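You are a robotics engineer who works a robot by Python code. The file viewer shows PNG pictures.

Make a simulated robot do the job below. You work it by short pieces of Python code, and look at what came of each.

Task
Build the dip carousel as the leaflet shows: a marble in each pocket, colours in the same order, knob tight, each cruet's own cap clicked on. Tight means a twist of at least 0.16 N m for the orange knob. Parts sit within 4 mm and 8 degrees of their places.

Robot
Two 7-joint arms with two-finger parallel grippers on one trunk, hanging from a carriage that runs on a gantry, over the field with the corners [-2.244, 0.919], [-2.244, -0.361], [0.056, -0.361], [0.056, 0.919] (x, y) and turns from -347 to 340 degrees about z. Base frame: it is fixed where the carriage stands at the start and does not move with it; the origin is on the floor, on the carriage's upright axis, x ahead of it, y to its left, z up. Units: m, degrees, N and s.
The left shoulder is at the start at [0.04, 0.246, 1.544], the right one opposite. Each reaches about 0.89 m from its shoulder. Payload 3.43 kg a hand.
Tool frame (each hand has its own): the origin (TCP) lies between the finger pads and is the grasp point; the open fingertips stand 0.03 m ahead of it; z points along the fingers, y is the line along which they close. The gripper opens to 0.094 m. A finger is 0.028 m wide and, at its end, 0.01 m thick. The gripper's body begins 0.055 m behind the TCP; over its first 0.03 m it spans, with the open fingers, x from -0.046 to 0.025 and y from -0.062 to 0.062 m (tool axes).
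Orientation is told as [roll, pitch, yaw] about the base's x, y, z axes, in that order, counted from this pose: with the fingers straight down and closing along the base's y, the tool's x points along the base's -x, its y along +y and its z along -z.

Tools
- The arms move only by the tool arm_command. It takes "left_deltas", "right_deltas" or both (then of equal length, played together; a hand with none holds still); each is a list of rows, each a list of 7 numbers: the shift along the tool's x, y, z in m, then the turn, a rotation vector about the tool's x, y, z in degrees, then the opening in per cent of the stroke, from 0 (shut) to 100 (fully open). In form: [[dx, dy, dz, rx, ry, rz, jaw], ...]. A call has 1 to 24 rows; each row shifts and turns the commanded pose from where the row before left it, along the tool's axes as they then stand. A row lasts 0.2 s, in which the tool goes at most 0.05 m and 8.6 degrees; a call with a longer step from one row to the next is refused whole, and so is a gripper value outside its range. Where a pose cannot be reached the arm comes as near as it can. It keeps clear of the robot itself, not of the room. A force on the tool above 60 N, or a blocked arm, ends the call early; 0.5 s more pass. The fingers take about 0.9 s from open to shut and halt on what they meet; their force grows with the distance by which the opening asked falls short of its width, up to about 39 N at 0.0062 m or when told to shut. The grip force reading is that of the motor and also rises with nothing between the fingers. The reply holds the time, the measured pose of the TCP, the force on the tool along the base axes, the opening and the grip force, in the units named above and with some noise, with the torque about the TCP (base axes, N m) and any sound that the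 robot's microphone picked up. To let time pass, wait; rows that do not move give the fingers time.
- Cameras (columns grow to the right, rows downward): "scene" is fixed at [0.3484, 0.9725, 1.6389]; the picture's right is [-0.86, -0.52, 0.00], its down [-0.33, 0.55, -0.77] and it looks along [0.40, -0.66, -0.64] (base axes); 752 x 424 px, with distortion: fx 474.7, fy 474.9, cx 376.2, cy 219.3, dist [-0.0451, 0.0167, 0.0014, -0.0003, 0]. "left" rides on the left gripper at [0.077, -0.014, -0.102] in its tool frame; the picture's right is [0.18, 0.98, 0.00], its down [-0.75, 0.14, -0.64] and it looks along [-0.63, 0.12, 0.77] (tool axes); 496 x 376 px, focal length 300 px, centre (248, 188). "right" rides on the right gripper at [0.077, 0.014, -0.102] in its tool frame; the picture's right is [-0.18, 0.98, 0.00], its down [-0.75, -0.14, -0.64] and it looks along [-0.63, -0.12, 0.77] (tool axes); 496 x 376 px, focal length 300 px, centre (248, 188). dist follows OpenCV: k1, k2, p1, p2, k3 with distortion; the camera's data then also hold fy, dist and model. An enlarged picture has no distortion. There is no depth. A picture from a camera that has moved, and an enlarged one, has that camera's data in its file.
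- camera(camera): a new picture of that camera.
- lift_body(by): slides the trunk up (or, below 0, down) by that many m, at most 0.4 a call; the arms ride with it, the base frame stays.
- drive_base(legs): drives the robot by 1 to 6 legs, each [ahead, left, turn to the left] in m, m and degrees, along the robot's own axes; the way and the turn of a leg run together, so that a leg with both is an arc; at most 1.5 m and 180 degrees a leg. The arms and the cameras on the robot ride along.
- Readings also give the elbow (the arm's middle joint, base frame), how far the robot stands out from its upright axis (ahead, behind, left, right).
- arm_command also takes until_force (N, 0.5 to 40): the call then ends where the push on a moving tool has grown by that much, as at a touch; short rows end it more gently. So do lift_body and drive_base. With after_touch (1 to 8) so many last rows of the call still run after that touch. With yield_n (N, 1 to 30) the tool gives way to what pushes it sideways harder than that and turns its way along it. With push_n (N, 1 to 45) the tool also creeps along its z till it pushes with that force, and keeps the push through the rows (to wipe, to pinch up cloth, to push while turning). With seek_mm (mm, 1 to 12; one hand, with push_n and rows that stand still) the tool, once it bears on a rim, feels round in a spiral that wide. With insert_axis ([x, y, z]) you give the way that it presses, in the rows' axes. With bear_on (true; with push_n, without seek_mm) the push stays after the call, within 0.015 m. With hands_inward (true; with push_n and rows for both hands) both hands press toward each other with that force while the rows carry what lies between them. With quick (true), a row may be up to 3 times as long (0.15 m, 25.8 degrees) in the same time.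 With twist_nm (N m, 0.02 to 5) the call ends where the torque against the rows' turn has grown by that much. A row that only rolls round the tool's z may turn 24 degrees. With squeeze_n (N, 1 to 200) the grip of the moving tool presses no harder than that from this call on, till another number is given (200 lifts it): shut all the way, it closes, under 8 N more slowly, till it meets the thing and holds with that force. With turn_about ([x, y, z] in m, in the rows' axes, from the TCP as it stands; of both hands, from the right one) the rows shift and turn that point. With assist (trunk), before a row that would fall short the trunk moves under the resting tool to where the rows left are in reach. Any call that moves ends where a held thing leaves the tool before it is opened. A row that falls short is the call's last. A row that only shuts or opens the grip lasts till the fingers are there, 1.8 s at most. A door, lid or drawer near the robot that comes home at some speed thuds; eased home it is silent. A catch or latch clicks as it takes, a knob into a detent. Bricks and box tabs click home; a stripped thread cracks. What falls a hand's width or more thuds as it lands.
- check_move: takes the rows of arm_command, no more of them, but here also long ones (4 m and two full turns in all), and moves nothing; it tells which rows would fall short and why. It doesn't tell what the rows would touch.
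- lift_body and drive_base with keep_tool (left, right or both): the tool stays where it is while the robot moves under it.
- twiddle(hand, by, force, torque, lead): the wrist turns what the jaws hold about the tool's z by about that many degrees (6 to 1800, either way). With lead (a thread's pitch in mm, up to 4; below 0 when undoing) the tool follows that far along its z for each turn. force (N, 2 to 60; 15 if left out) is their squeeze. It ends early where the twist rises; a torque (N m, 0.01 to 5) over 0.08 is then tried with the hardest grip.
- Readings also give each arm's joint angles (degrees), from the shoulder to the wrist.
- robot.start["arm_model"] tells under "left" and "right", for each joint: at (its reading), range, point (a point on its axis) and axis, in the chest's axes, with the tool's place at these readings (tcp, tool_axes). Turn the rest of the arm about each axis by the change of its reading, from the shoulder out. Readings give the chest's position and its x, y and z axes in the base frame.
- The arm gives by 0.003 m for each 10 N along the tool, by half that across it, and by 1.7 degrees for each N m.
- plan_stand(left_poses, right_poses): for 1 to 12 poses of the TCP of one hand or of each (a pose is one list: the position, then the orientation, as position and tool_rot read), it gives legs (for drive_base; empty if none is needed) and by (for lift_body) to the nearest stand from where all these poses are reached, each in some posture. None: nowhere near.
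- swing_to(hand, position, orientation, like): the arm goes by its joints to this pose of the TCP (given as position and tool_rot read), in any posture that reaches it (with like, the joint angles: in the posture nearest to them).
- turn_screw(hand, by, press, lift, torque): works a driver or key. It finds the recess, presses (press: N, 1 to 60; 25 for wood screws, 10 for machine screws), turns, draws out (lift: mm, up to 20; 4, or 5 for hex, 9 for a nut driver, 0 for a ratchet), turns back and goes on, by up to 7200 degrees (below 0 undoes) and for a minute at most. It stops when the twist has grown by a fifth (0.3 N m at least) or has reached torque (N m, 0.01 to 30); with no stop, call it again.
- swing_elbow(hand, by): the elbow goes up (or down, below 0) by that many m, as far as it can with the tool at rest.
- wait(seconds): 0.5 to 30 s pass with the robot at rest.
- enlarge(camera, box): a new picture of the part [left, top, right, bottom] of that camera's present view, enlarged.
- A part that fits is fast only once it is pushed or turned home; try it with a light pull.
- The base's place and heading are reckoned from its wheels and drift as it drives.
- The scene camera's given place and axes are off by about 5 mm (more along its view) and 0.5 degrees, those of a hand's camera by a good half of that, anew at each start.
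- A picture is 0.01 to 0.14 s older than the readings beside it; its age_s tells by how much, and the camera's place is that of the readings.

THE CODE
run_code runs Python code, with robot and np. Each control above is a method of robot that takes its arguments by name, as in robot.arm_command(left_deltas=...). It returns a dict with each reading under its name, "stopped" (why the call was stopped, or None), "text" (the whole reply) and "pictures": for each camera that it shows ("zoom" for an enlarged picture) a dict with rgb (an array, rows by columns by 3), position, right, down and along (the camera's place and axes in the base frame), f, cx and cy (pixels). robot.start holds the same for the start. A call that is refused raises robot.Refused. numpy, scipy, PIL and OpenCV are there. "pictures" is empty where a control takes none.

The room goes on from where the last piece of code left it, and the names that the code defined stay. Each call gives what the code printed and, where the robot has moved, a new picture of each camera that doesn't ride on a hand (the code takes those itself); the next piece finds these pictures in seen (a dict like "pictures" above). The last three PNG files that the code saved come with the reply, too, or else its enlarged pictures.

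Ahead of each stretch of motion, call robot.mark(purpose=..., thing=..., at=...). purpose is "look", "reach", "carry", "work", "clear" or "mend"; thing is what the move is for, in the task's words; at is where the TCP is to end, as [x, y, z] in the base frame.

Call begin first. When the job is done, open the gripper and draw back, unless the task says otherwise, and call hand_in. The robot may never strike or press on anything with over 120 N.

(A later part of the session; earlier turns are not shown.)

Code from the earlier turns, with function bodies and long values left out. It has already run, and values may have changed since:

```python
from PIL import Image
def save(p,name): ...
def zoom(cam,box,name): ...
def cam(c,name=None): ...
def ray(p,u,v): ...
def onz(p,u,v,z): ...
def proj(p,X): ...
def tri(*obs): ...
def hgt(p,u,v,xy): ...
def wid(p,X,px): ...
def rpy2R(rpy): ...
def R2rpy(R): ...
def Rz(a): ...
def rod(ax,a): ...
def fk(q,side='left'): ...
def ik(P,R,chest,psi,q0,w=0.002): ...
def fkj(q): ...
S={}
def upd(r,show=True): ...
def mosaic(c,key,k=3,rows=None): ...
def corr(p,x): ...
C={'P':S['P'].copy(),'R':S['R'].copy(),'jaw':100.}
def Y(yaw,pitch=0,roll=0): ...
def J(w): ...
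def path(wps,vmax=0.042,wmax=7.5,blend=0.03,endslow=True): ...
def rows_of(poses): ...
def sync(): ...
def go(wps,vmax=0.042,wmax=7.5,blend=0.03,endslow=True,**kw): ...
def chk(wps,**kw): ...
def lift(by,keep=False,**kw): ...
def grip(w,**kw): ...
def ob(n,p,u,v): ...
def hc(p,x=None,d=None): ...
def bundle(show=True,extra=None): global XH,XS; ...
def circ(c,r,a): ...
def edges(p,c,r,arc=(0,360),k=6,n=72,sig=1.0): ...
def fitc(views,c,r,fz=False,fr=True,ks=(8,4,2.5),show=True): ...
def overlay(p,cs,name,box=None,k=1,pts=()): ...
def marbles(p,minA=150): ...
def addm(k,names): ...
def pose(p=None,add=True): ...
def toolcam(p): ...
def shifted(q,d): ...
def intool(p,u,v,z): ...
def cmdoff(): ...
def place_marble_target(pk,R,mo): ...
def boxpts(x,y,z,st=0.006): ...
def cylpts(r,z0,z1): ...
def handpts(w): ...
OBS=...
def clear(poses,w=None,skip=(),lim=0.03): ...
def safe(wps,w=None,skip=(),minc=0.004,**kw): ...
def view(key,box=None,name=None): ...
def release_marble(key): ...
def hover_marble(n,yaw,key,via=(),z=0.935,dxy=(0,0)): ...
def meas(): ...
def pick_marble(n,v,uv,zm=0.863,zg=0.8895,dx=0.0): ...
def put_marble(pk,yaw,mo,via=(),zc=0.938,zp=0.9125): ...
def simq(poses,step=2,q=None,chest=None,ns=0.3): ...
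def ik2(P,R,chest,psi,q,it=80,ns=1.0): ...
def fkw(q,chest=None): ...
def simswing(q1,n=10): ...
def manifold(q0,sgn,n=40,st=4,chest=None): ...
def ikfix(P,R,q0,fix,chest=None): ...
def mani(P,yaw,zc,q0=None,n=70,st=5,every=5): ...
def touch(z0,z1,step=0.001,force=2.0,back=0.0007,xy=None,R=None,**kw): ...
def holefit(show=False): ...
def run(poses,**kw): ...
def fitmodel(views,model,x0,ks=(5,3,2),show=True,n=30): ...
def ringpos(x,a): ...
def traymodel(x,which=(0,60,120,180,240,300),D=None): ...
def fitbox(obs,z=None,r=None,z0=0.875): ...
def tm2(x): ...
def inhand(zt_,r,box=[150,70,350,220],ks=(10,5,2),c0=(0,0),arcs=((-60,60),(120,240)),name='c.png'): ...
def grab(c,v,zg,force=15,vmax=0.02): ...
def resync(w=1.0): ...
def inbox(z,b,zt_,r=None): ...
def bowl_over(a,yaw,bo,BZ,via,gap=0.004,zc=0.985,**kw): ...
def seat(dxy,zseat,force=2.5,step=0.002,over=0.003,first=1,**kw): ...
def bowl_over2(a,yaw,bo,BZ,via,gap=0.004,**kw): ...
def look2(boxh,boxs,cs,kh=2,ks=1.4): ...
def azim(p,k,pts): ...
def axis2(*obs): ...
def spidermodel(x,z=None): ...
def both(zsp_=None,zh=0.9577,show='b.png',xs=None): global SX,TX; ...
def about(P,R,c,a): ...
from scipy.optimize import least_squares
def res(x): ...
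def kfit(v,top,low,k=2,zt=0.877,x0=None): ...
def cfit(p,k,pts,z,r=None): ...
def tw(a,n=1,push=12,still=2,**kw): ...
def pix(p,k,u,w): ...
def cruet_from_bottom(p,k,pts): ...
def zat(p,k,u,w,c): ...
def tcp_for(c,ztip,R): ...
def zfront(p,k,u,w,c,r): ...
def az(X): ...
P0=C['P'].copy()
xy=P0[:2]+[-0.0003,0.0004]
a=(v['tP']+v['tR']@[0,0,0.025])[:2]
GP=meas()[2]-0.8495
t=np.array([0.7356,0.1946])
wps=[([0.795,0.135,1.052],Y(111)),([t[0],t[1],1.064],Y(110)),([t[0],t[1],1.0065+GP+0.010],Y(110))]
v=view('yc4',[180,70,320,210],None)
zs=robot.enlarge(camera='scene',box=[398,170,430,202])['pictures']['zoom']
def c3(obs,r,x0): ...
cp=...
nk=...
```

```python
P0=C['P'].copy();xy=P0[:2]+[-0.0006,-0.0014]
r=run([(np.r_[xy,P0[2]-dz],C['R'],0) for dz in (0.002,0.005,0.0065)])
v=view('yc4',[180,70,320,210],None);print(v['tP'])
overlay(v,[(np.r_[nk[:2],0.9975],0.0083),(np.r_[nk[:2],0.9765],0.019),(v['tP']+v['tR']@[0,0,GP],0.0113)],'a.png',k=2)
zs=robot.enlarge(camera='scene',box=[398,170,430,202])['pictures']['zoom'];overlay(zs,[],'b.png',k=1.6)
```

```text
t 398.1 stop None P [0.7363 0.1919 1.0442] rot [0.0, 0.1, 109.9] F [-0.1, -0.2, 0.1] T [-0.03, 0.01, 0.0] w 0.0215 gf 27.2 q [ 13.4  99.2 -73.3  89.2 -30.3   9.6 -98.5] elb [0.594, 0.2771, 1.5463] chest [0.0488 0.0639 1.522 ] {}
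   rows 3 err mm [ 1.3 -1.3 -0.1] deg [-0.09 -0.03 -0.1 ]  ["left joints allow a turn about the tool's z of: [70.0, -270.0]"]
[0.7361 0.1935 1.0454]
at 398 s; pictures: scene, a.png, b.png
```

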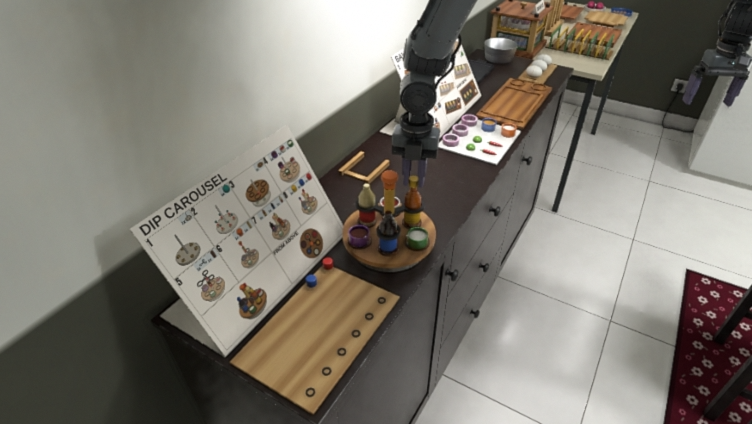

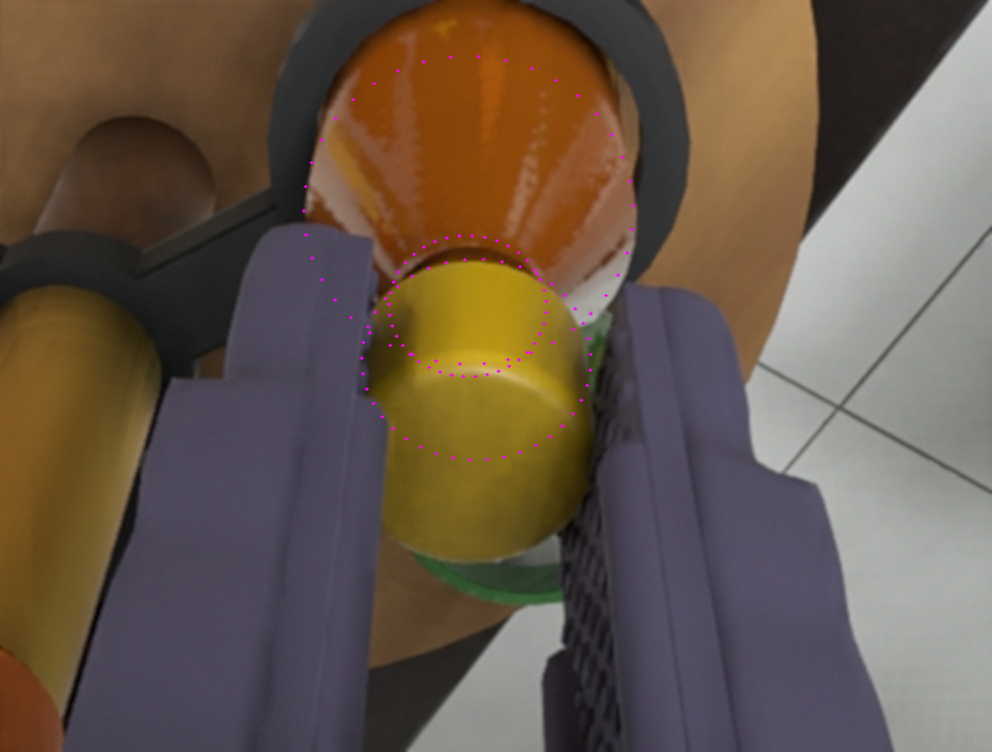

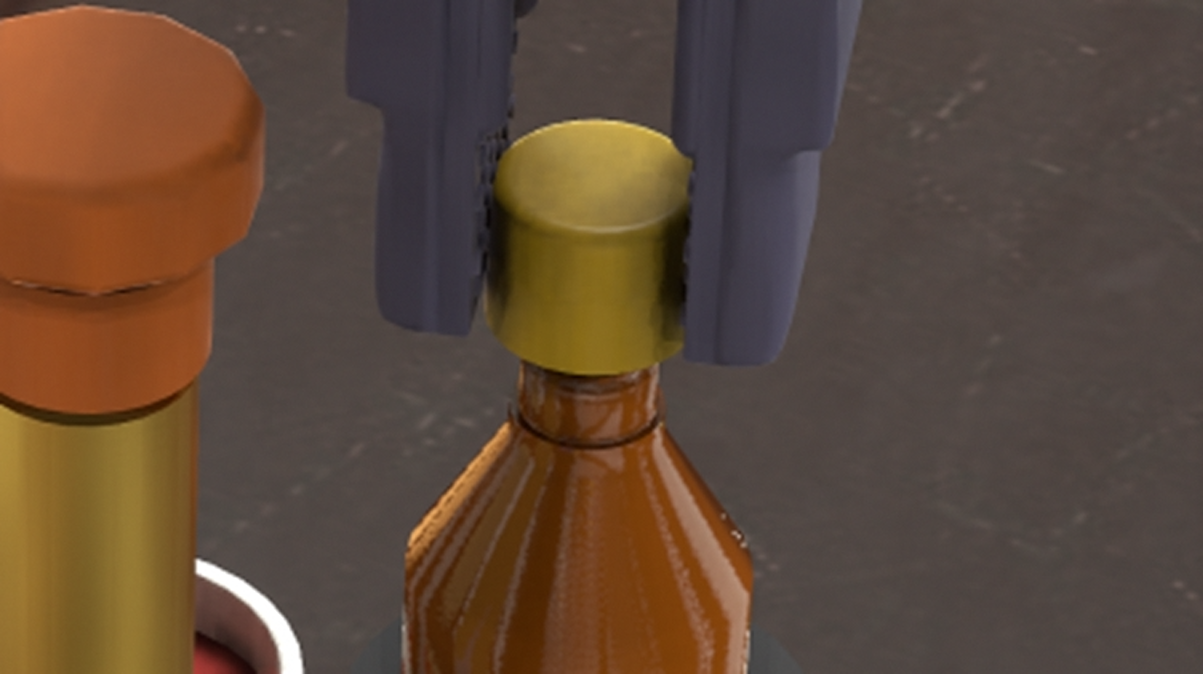

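```python
P0=C['P'].copy();xy=P0[:2]+[-0.0006,0.0007]
r=run([(np.r_[xy,P0[2]-dz],C['R'],0) for dz in (0.0007,0.002,0.0035,0.005,0.0065,0.008,0.0095,0.011,0.0125,0.014,0.0155,0.017)],until_force=3.5)
print(meas(),'cap bottom',meas()[2]-GP)
v=view('yc4',[180,70,320,210],None);print(v['tP'])
overlay(v,[(np.r_[(v['tP']+v['tR']@[0,0,0.04])[:2],0.9765],0.019),(v['tP']+v['tR']@[0,0,GP],0.0113)],'a.png',k=2)
zs=robot.enlarge(camera='scene',box=[398,170,430,202])['pictures']['zoom'];overlay(zs,[],'b.png',k=1.6)
```

```text
t 400.7 stop stopped in row 10 (left hand): the force on the tool changed by as much as was asked; the commanded pose now lies on the row's line, as far along as the tool got P [0.7352 0.1934 1.0339] rot [0.1, 0.1, 109.9] F [-0.3, -0.4, -0.6] T [-0.01, 0.06, 0.0] w 0.0215 gf 27.2 q [ 13.   97.5 -73.4  87.7 -29.8   9.4 -98.9] elb [0.5984, 0.2765, 1.5397] chest [0.0487 0.0639 1.522 ] {'heard': 'snap'}
    ["left joints allow a turn about the tool's z of: [70.0, -270.0]", 'heard: snap']
[0.7359 0.1937 1.0341] cap bottom 0.999730849437641
[0.7366 0.1939 1.0342]
at 401 s; pictures: scene, a.png, b.png
```

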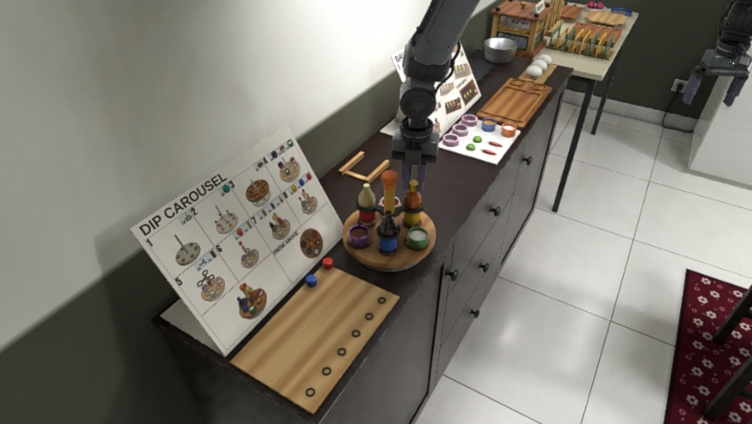

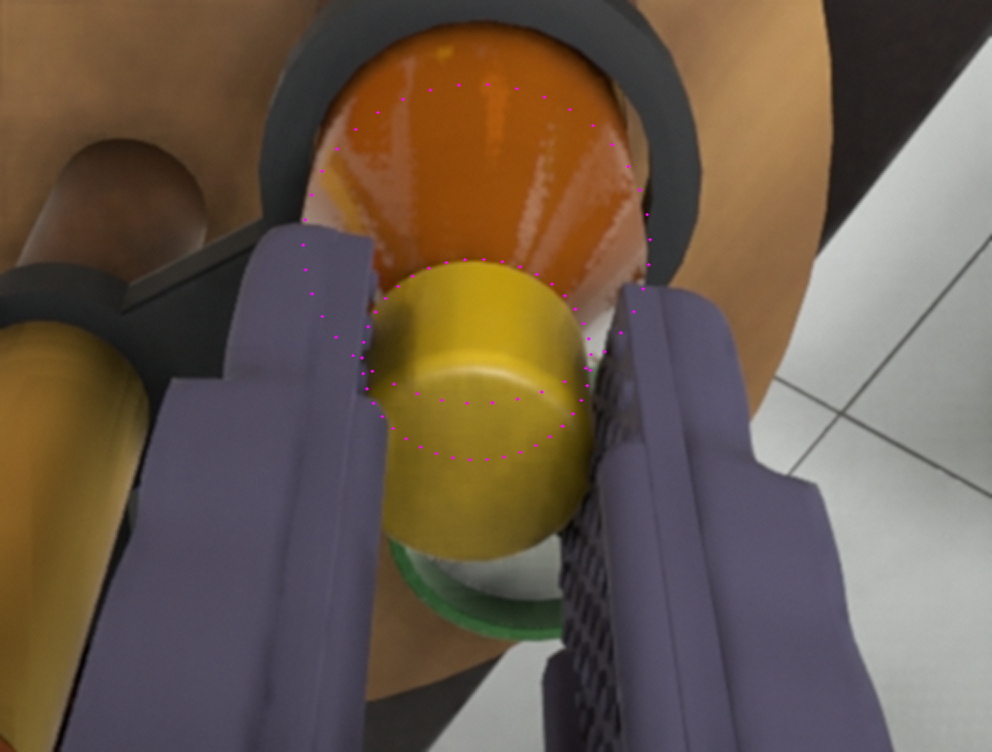

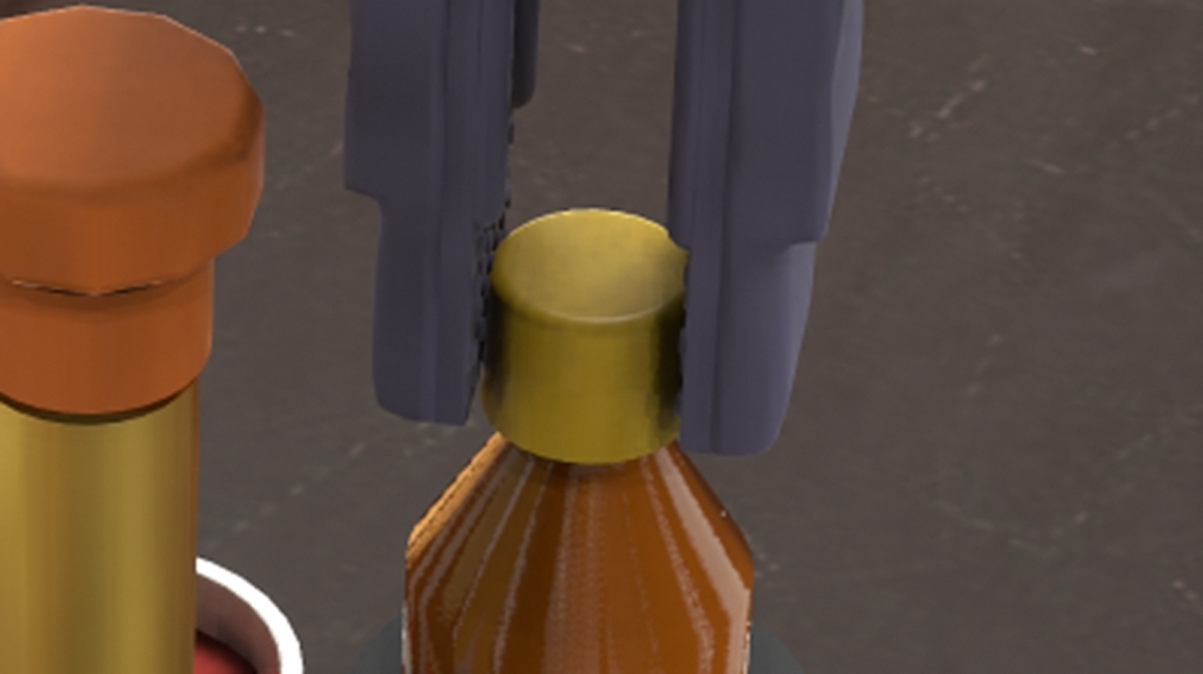

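```python
robot.mark(purpose='work',thing='yellow cap',at=[float(x) for x in meas()])
def press_pull(box,k=1.6):
    j=C['jaw'];R_=C['R'].copy();P_=C['P'].copy()
    r=upd(robot.arm_command(left_deltas=[[0,0,0,0,0,0,j]]*4,push_n=10));print([l for l in r['text'].split('\n') if 'mean' in l and 'left' in l])
    z0=robot.enlarge(camera='scene',box=box)['pictures']['zoom'];m0=meas()
    r=upd(robot.arm_command(left_deltas=[[0,0,-0.0012,0,0,0,j]]*2+[[0,0,0,0,0,0,j]]*3));print([l for l in r['text'].split('\n') if 'mean' in l and 'left' in l])
    z1=robot.enlarge(camera='scene',box=box)['pictures']['zoom'];m1=meas();print(m0,m1)
    Image.fromarray(np.hstack([np.asarray(z['rgb'])[:,226:526] for z in (z0,z1)]).astype('uint8')).resize((1200,842),Image.BICUBIC).save('b.png')
    C['P']=np.r_[P_[:2],m1[2]];return m0,m1
m0,m1=press_pull([398,176,430,232])
```

```text
t 401.7 stop None P [0.7368 0.1936 1.0335] rot [0.0, 0.3, 109.8] F [-0.8, -1.1, 10.9] T [-0.03, 0.08, 0.03] w 0.0215 gf 26.9 q [ 13.   97.5 -73.5  87.5 -29.6   9.5 -98.8] elb [0.5984, 0.2765, 1.5397] chest [0.0492 0.0639 1.522 ] {}
['left_mean force: [-1.27, -0.67, 9.27]']
t 402.8 stop None P [0.7364 0.1934 1.0343] rot [0.0, 0.2, 109.7] F [0.5, -0.4, 2.2] T [0.01, -0.01, -0.01] w 0.0215 gf 26.4 q [ 12.9  97.6 -73.5  87.8 -29.5   9.4 -98.8] elb [0.5984, 0.2765, 1.5397] chest [0.0489 0.0639 1.522 ] {}
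['left_mean force: [0.13, -0.07, 2.63]']
[0.7375 0.1938 1.0335] [0.7363 0.194  1.0344]
at 403 s; pictures: scene, b.png
```

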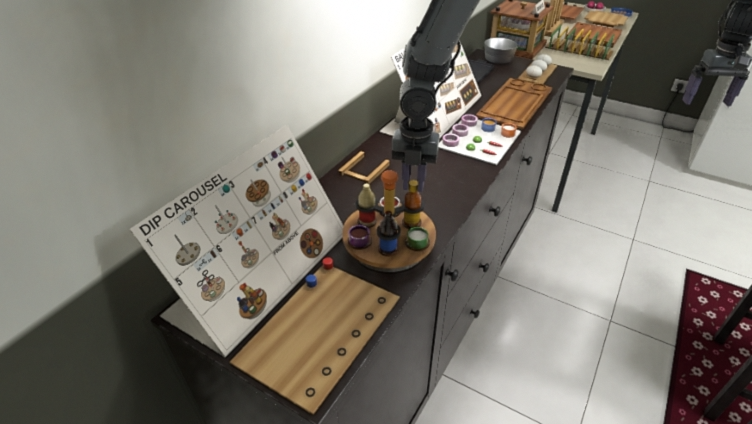

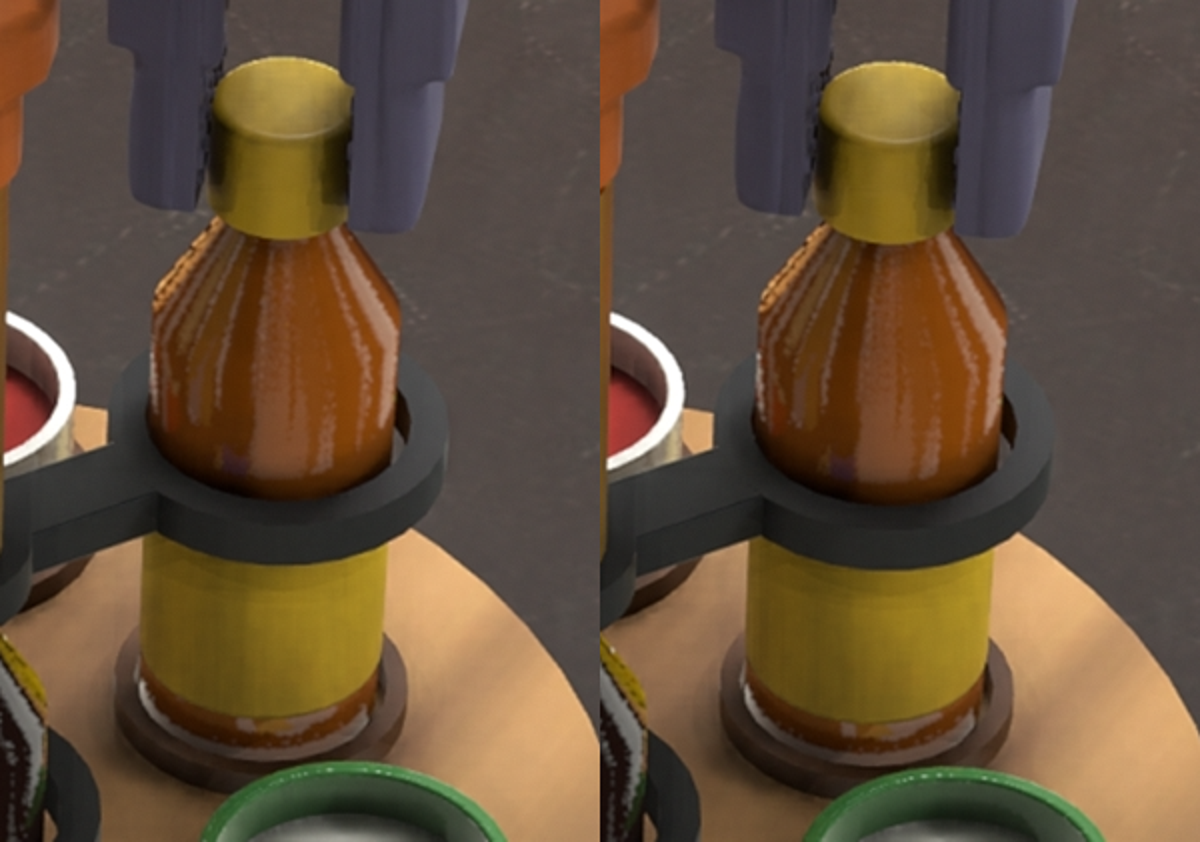

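```python
def zrows(dz,n=2,still=3):
    r=upd(robot.arm_command(left_deltas=[[0,0,-dz/n,0,0,0,C['jaw']]]*n+[[0,0,0,0,0,0,C['jaw']]]*still));print([l for l in r['text'].split('\n') if 'mean' in l and 'left' in l]);return r
box=[398,176,430,232];z0=robot.enlarge(camera='scene',box=box)['pictures']['zoom']
r=zrows(0.0026);z1=robot.enlarge(camera='scene',box=box)['pictures']['zoom'];print(meas())
def pair(z0,z1): Image.fromarray(np.hstack([np.asarray(z['rgb'])[:,226:526] for z in (z0,z1)]).astype('uint8')).resize((1200,842),Image.BICUBIC).save('b.png')
pair(z0,z1)
```

```text
t 403.9 stop None P [0.7352 0.1937 1.0359] rot [0.1, 0.1, 109.8] F [0.2, -0.4, -2.0] T [-0.01, -0.01, 0.0] w 0.0215 gf 26.6 q [ 12.9  97.8 -73.4  88.1 -29.7   9.4 -98.7] elb [0.5942, 0.2751, 1.5377] chest [0.0487 0.0639 1.522 ] {}
['left_mean force: [-0.29, -0.14, -1.77]']
[0.735  0.1939 1.0353]
at 404 s; pictures: scene, b.png
```

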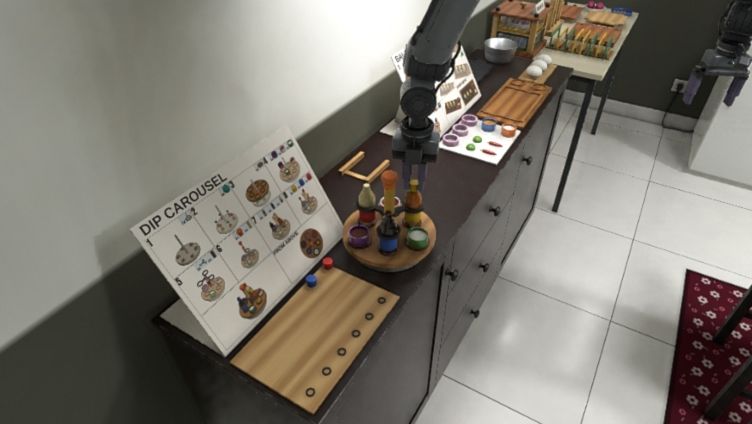

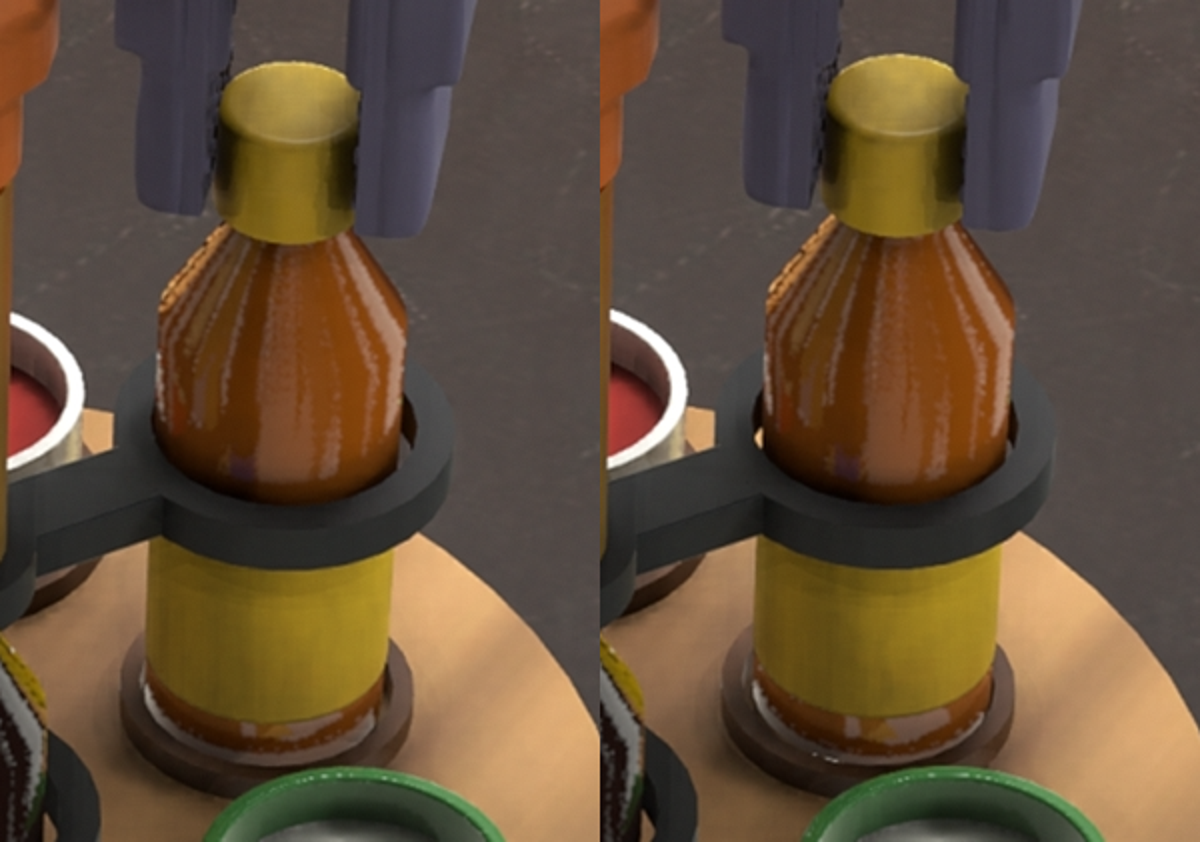

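```python
r=zrows(-0.0016,2,1)
C['P']=np.r_[C['P'][:2],meas()[2]]
zc=robot.enlarge(camera='scene',box=[290,245,345,298])['pictures']['zoom']
rc=np.array([0.8504,0.3839]);bc=np.array([0.851,0.4455])
overlay(zc,[(np.r_[c,z],0.0113) for c in (rc,bc) for z in (0.8555,0.873)],'b.png',k=1.6,pts=[np.array([0.881,y,0.85]) for y in np.arange(0.3,0.55,0.02)])
```

```text
t 404.6 stop None P [0.7354 0.1935 1.0334] rot [0.0, 0.1, 109.8] F [0.1, 0.2, -0.8] T [0.01, 0.0, -0.02] w 0.0215 gf 26.7 q [ 12.9  97.6 -73.4  87.9 -29.6   9.3 -98.7] elb [0.5961, 0.2757, 1.5395] chest [0.0487 0.0639 1.522 ] {}
[]
at 405 s; pictures: scene, b.png
```

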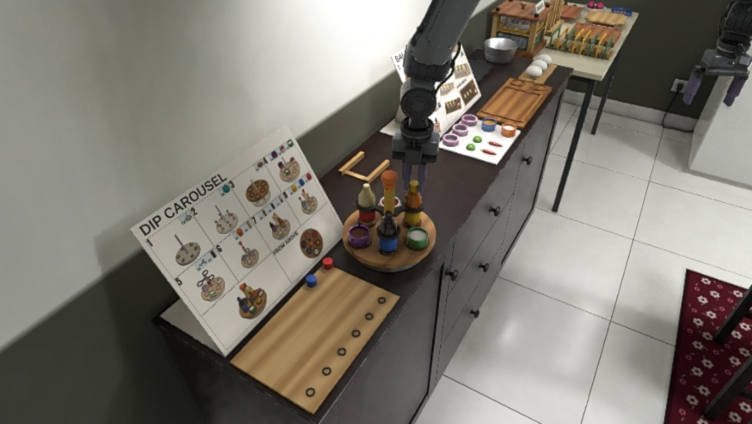

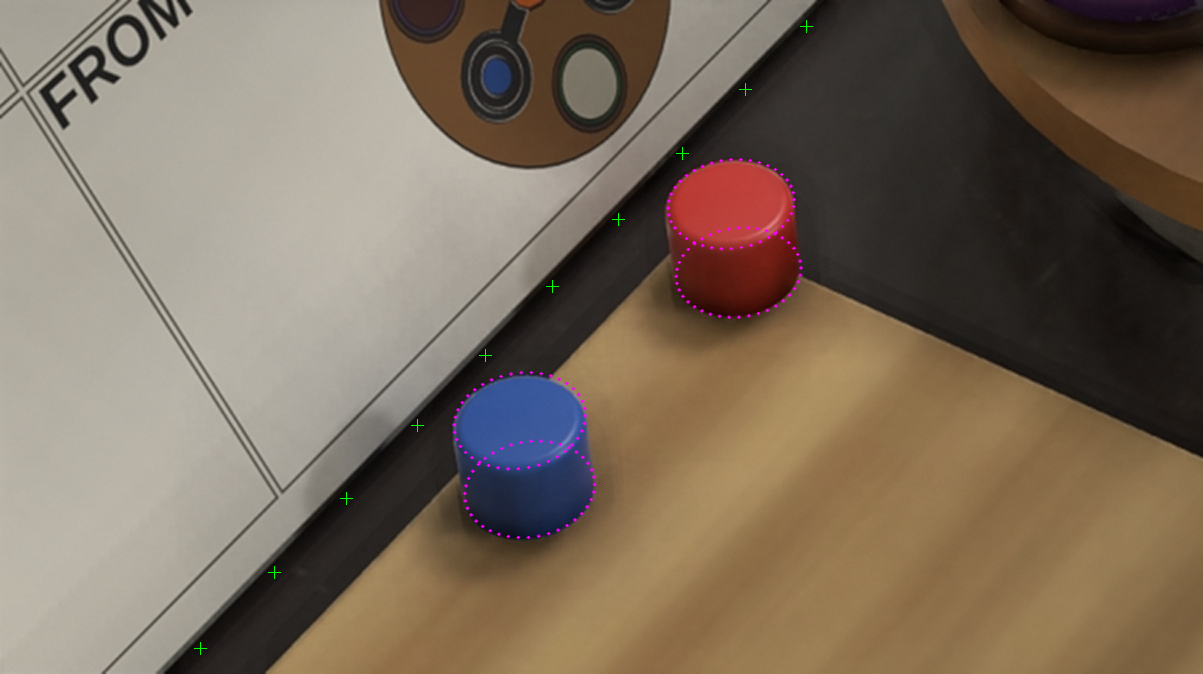

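```python
OBS['ycrn']=(0.7355,0.194,0.0115,1.018)
robot.mark(purpose='clear',thing='yellow cap',at=[0.7355,0.194,1.09])
grip(0.032)
robot.mark(purpose='reach',thing='red cap',at=[0.8504,0.3839,0.8895])
P0=C['P'].copy()
wps=[([P0[0]-0.002,P0[1]-0.002,1.112],Y(108)),([0.79,0.29,1.118],Y(100)),([rc[0]-0.001,rc[1],1.105],Y(92),J(0.033))]
simq(path(wps,vmax=0.034,blend=0.02))
r=safe(wps,vmax=0.034,blend=0.02,minc=0.003)
print(clear([(np.r_[rc,0.8895],Y(92),J(0.033))],0.033))
```

```text
t 405.4 stop None P [0.7366 0.1937 1.0343] rot [0.0, 0.1, 109.8] F [0.0, 0.0, 0.0] T [0.01, 0.0, 0.0] w 0.0317 gf 0.0 q [ 12.9  97.6 -73.4  87.8 -29.6   9.4 -98.8] elb [0.5979, 0.2738, 1.5367] chest [0.0488 0.0639 1.522 ] {}
   rows 1 err mm [ 2.2 -0.2  0.5] deg [-0.09 -0.03 -0.2 ] [-0.24, -0.18, -0.11] ["left joints allow a turn about the tool's z of: [70.0, -270.0]"]
0 [0.734 0.193 1.051] [ 13. 100. -73.  91. -30.   9. -98.] 0.0 0.0 elb [0.59 0.28 1.55] j5 [0.723 0.188 1.318]
2 [0.74  0.206 1.113] [  14.  109.  -72.   96.  -31.   14. -100.] 0.0 0.0 elb [0.58 0.29 1.61] j5 [0.724 0.197 1.379]
4 [0.775 0.265 1.116] [  11.  109.  -77.   86.  -25.   22. -109.] 0.0 0.0 elb [0.58 0.29 1.6 ] j5 [0.75  0.25  1.379]
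6 [0.812 0.324 1.113] [   8.  105.  -82.   73.  -19.   32. -117.] 0.0 0.0 elb [0.59 0.28 1.58] j5 [0.778 0.301 1.37 ]
8 [0.844 0.375 1.106] [   5.   98.  -86.   56.  -12.   42. -121.] 0.0 0.0 elb [0.59 0.28 1.54] j5 [0.8   0.346 1.355]
9 [0.849 0.384 1.105] [   5.   97.  -87.   52.  -11.   44. -121.] 0.0 0.0 elb [0.59 0.28 1.53] j5 [0.804 0.354 1.351]
clear {'post/fingers': (0.0233, 0), 'sleeve/fingers': (0.0186, 0), 'knob/fingers': (0.011, 0), 'ycr/fingers': (0.0255, 0), 'ycrn/fingers': (0.0033, 0)}
t 407.9 stop None P [0.8529 0.3838 1.1031] rot [0.0, -0.2, 91.9] F [0.0, -0.4, 0.4] T [0.01, -0.02, 0.0] w 0.0323 gf 0.2 q [   4.9   95.9  -86.5   50.8  -11.9   44.5 -121.9] elb [0.5934, 0.2797, 1.5251] chest [0.0488 0.0639 1.522 ] {}
   rows 10 err mm [ 3.5 -0.1 -1.9] deg [ 0.2   0.01 -0.1 ]  ["left joints allow a turn about the tool's z of: [80.0, -320.0]"]
clear {'pbowl/body': (0.0295, 0), 'sp0/cam': (0.021, 0), 'rcr/cam': (0.0232, 0), 'tray/fingers': (0.0184, 0), 'leaflet/fingers': (0.0074, 0)}
0.0074
at 408 s; pictures: scene
```

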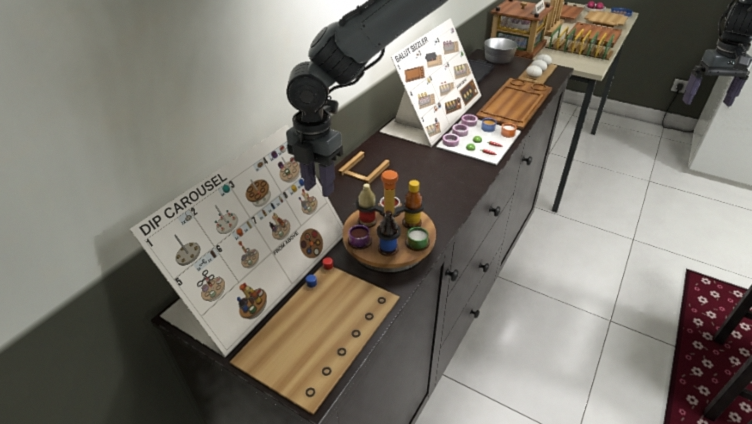

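```python
lift(-0.182)
v=view('rc1',[180,70,320,190],None);print(v['tP'])
overlay(v,[(np.r_[rc,0.873],0.0113),(np.r_[rc,0.8555],0.0113)],'a.png',k=2)
zc=robot.enlarge(camera='scene',box=[305,232,350,276])['pictures']['zoom']
overlay(zc,[(np.r_[rc,0.873],0.0113)],'b.png',k=1.6,pts=[meas()+S['R']@[sx*0.014,sy*0.0162,0.031] for sx in(-1,1) for sy in (-1,1)])
```

```text
t 410.7 stop None P [0.8523 0.3831 0.9215] rot [0.0, -0.2, 92.0] F [0.0, -0.7, 0.7] T [-0.01, -0.02, 0.0] w 0.0323 gf 0.1 q [   7.8   95.9  -88.4   50.8  -13.3   44.3 -123. ] elb [0.5953, 0.2813, 1.3431] chest [0.0478 0.0634 1.3394] {}
   err mm [ 2.9 -0.8 -1.5]
[0.852  0.3854 0.9229]
at 411 s; pictures: scene, a.png, b.png
```

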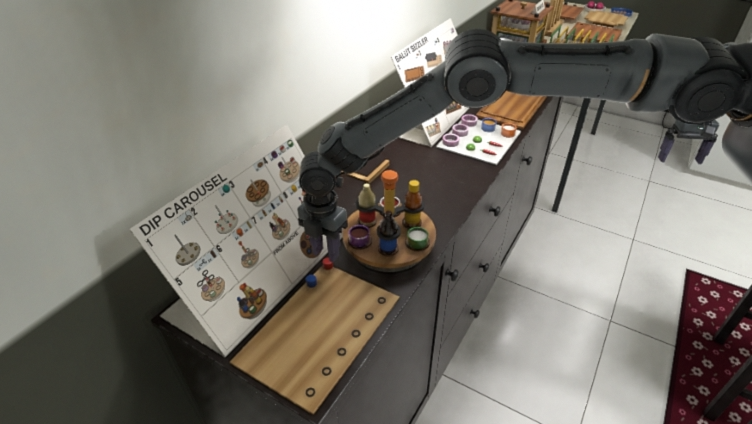

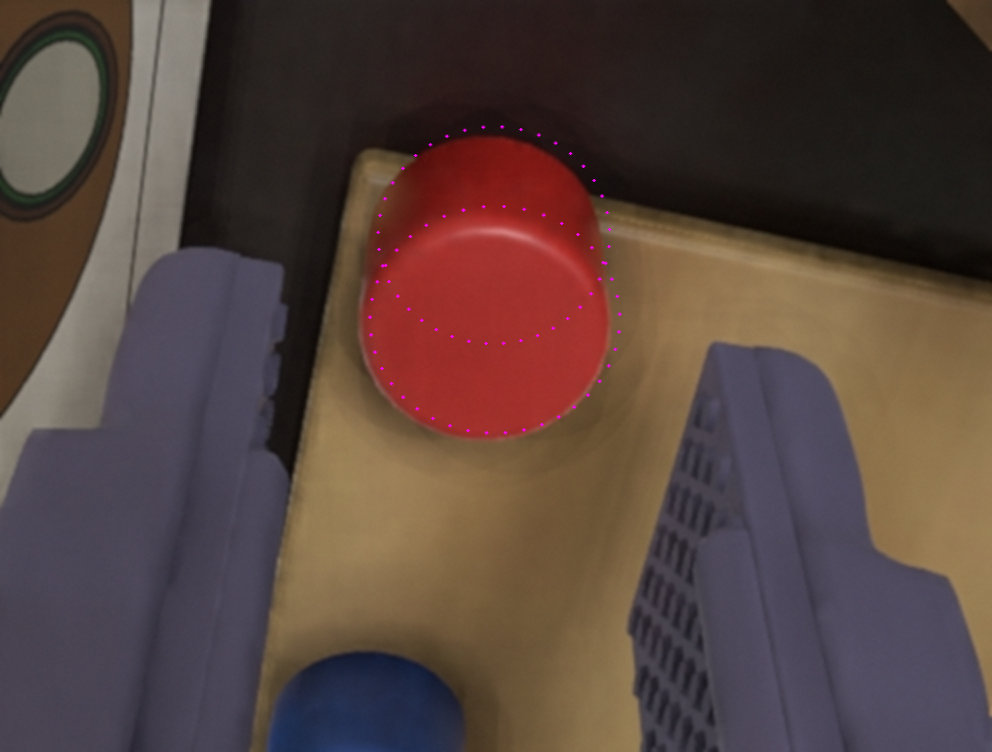

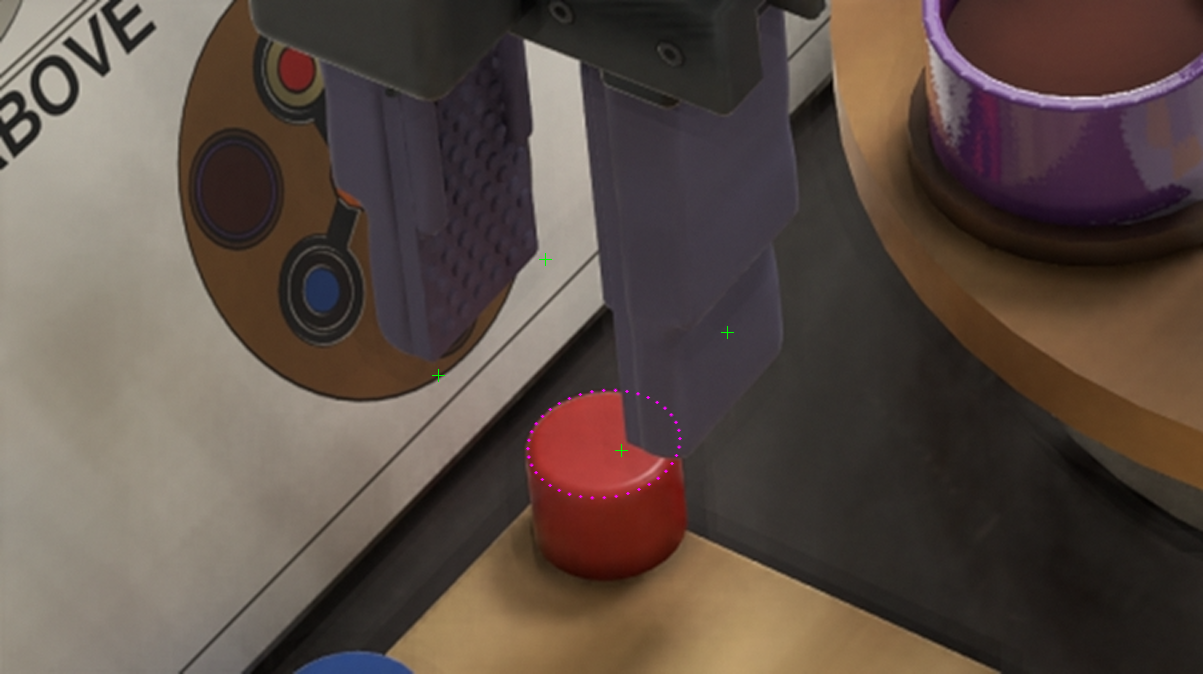

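```python
lift(-0.033)
v=view('rc2',[180,110,320,230],None);print(v['tP'],meas())
a=(v['tP']+v['tR']@[0,0,0.025])[:2]
overlay(v,[(np.r_[a,0.873],0.0113),(np.r_[a,0.8555],0.0113)],'a.png',k=2)
zc=robot.enlarge(camera='scene',box=[310,245,345,276])['pictures']['zoom'];overlay(zc,[],'b.png',k=1.4)
```

```text
t 411.7 stop None P [0.853  0.3831 0.8907] rot [0.0, -0.2, 92.0] F [-0.5, -0.7, 0.6] T [0.0, -0.01, -0.01] w 0.0323 gf 0.0 q [   8.1   95.7  -88.5   50.6  -13.5   44.3 -123.2] elb [0.5954, 0.2875, 1.3124] chest [0.0479 0.0632 1.3083] {}
   err mm [ 3.6 -0.8  0.7]
[0.8512 0.3847 0.8898] [0.8521 0.3839 0.8902]
at 412 s; pictures: scene, a.png, b.png
```

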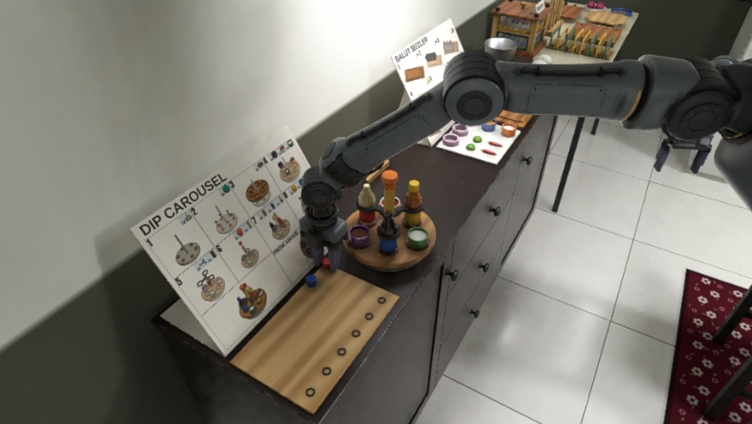

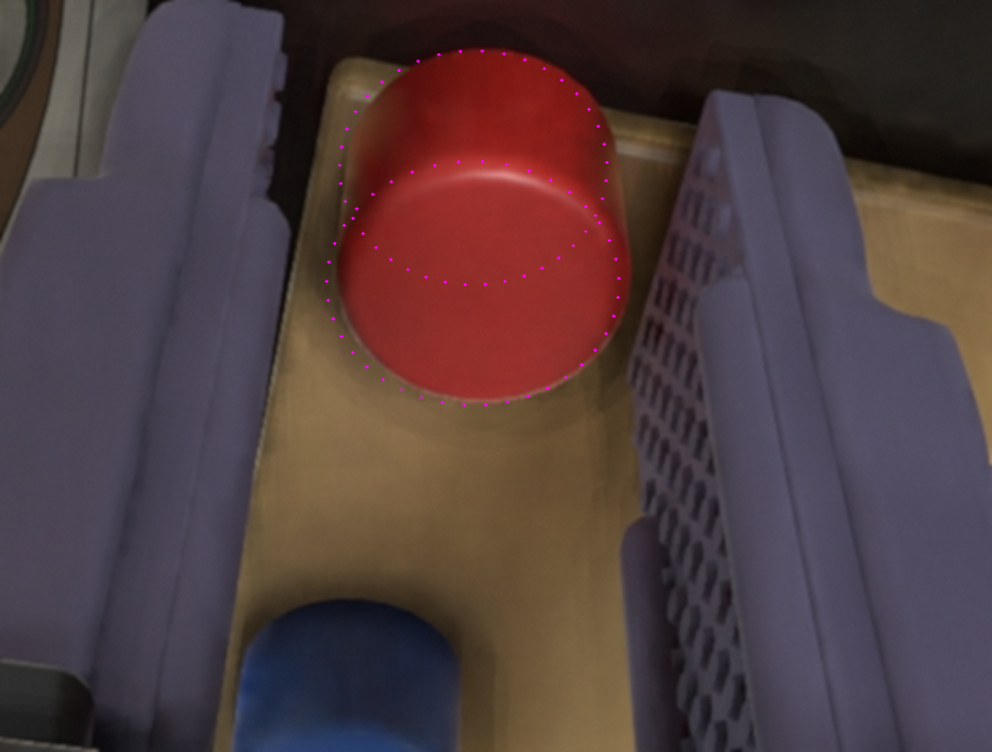

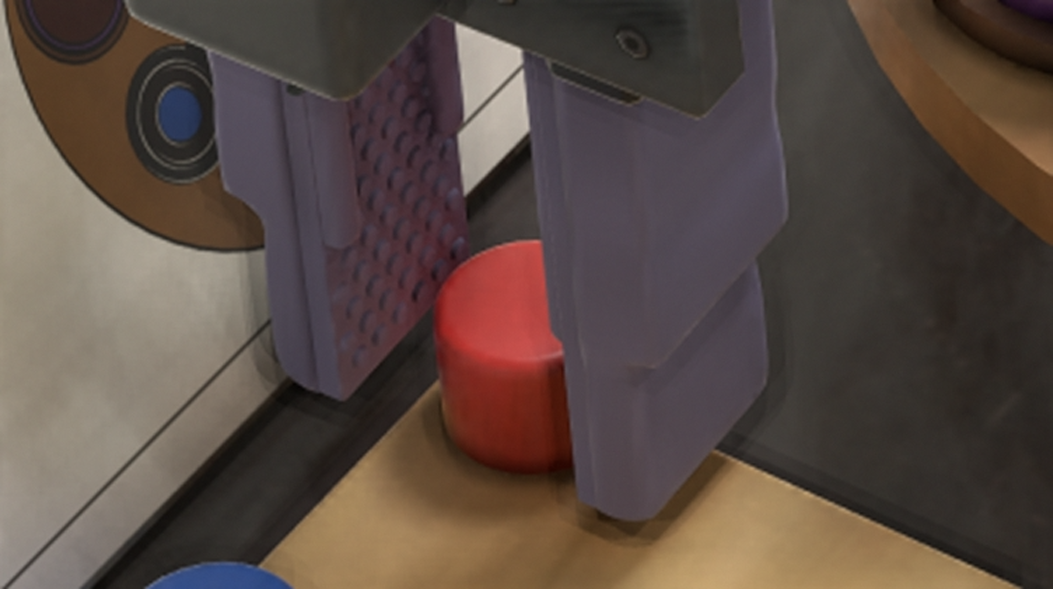

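```python
r=grip(0,squeeze_n=30)
GP=meas()[2]-0.8555;print(GP)
robot.mark(purpose='carry',thing='red cap',at=[0.8296,0.2452,1.034])
lift(0.175)
zn=robot.enlarge(camera='scene',box=[352,172,402,230])['pictures']['zoom']
overlay(zn,[(np.array([0.8296,0.2452,1.0065]),0.007),(np.array([0.7395,0.3025,1.0065]),0.007)],'b.png',k=1.8)
```

```text
t 412.7 stop None P [0.853  0.3831 0.8904] rot [0.0, -0.2, 92.0] F [-0.9, -0.4, -0.2] T [-0.01, -0.02, -0.02] w 0.0218 gf 26.1 q [   8.    95.7  -88.5   50.5  -13.5   44.3 -123.2] elb [0.592, 0.2812, 1.3088] chest [0.0478 0.0633 1.3082] {}
   rows 1 err mm [ 3.6 -0.8  0.4] deg [0.2  0.01 0.  ] [-0.07, 0.1, -0.01] ["left joints allow a turn about the tool's z of: [80.0, -320.0]"]
0.03444381034546706
t 415.5 stop None P [0.8515 0.383  1.0638] rot [0.0, -0.2, 92.0] F [0.3, -0.3, -0.2] T [-0.01, -0.01, 0.02] w 0.0217 gf 26.5 q [   8.5   95.9  -88.7   50.8  -13.8   44.3 -123.4] elb [0.5949, 0.2826, 1.4839] chest [0.0479 0.0629 1.4811] {}
   err mm [ 2.1 -0.9 -1.2]
at 416 s; pictures: scene, b.png
```

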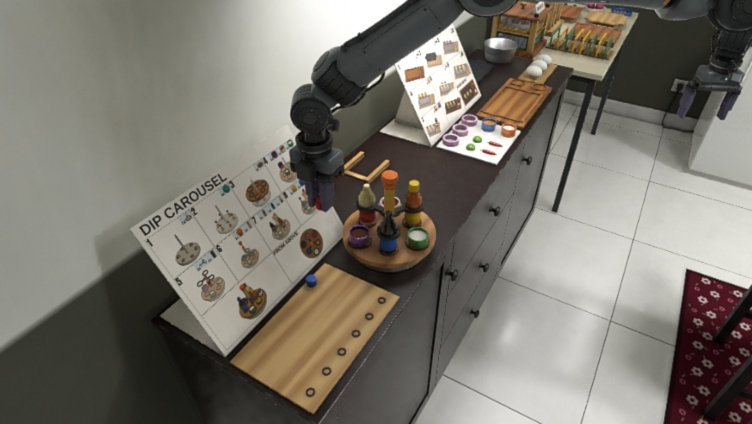

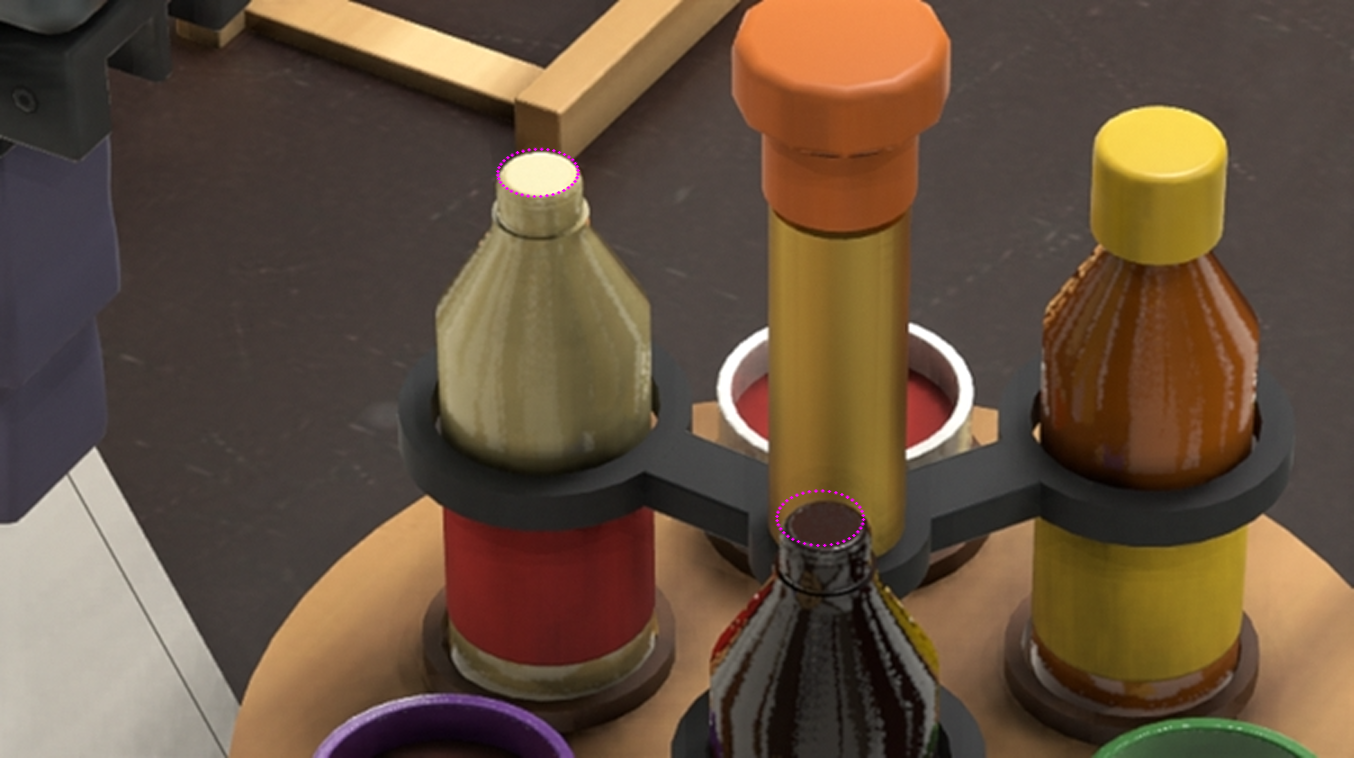

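```python
t=np.array([0.8292,0.2452]);z=C['P'][2]
wps=[([0.84,0.30,z+0.002],Y(105)),([t[0],t[1],z-0.003],Y(116)),([t[0],t[1],1.0065+GP+0.009],Y(116))]
r=safe(wps,w=0.022,vmax=0.03,blend=0.015)
v=view('rc4',[180,70,320,210],None);print(v['tP'])
overlay(v,[(np.r_[t,0.9975],0.0083),(v['tP']+v['tR']@[0,0,GP],0.0113)],'a.png',k=2)
zs=robot.enlarge(camera='scene',box=[350,168,382,200])['pictures']['zoom'];overlay(zs,[],'b.png',k=1.6)
```

```text
clear {'knob/fingers': (0.0122, 6), 'rcrn/fingers': (0.0122, 6), 'sleeve/fingers': (0.0236, 6), 'post/fingers': (0.0244, 6)}
t 417.4 stop None P [0.8304 0.2453 1.0493] rot [-0.2, 0.1, 115.9] F [-0.9, -1.4, 0.4] T [0.01, -0.03, 0.0] w 0.0217 gf 26.4 q [  13.    97.2  -68.6   67.5  -38.3   25.1 -105.3] elb [0.5986, 0.2743, 1.4961] chest [0.048  0.063  1.4811] {}
   rows 7 err mm [ 1.2  0.1 -0.6] deg [-0.   -0.22 -0.1 ]  ["left joints allow a turn about the tool's z of: [70.0, -280.0]"]
[0.8323 0.2465 1.0496]
at 417 s; pictures: scene, a.png, b.png
```

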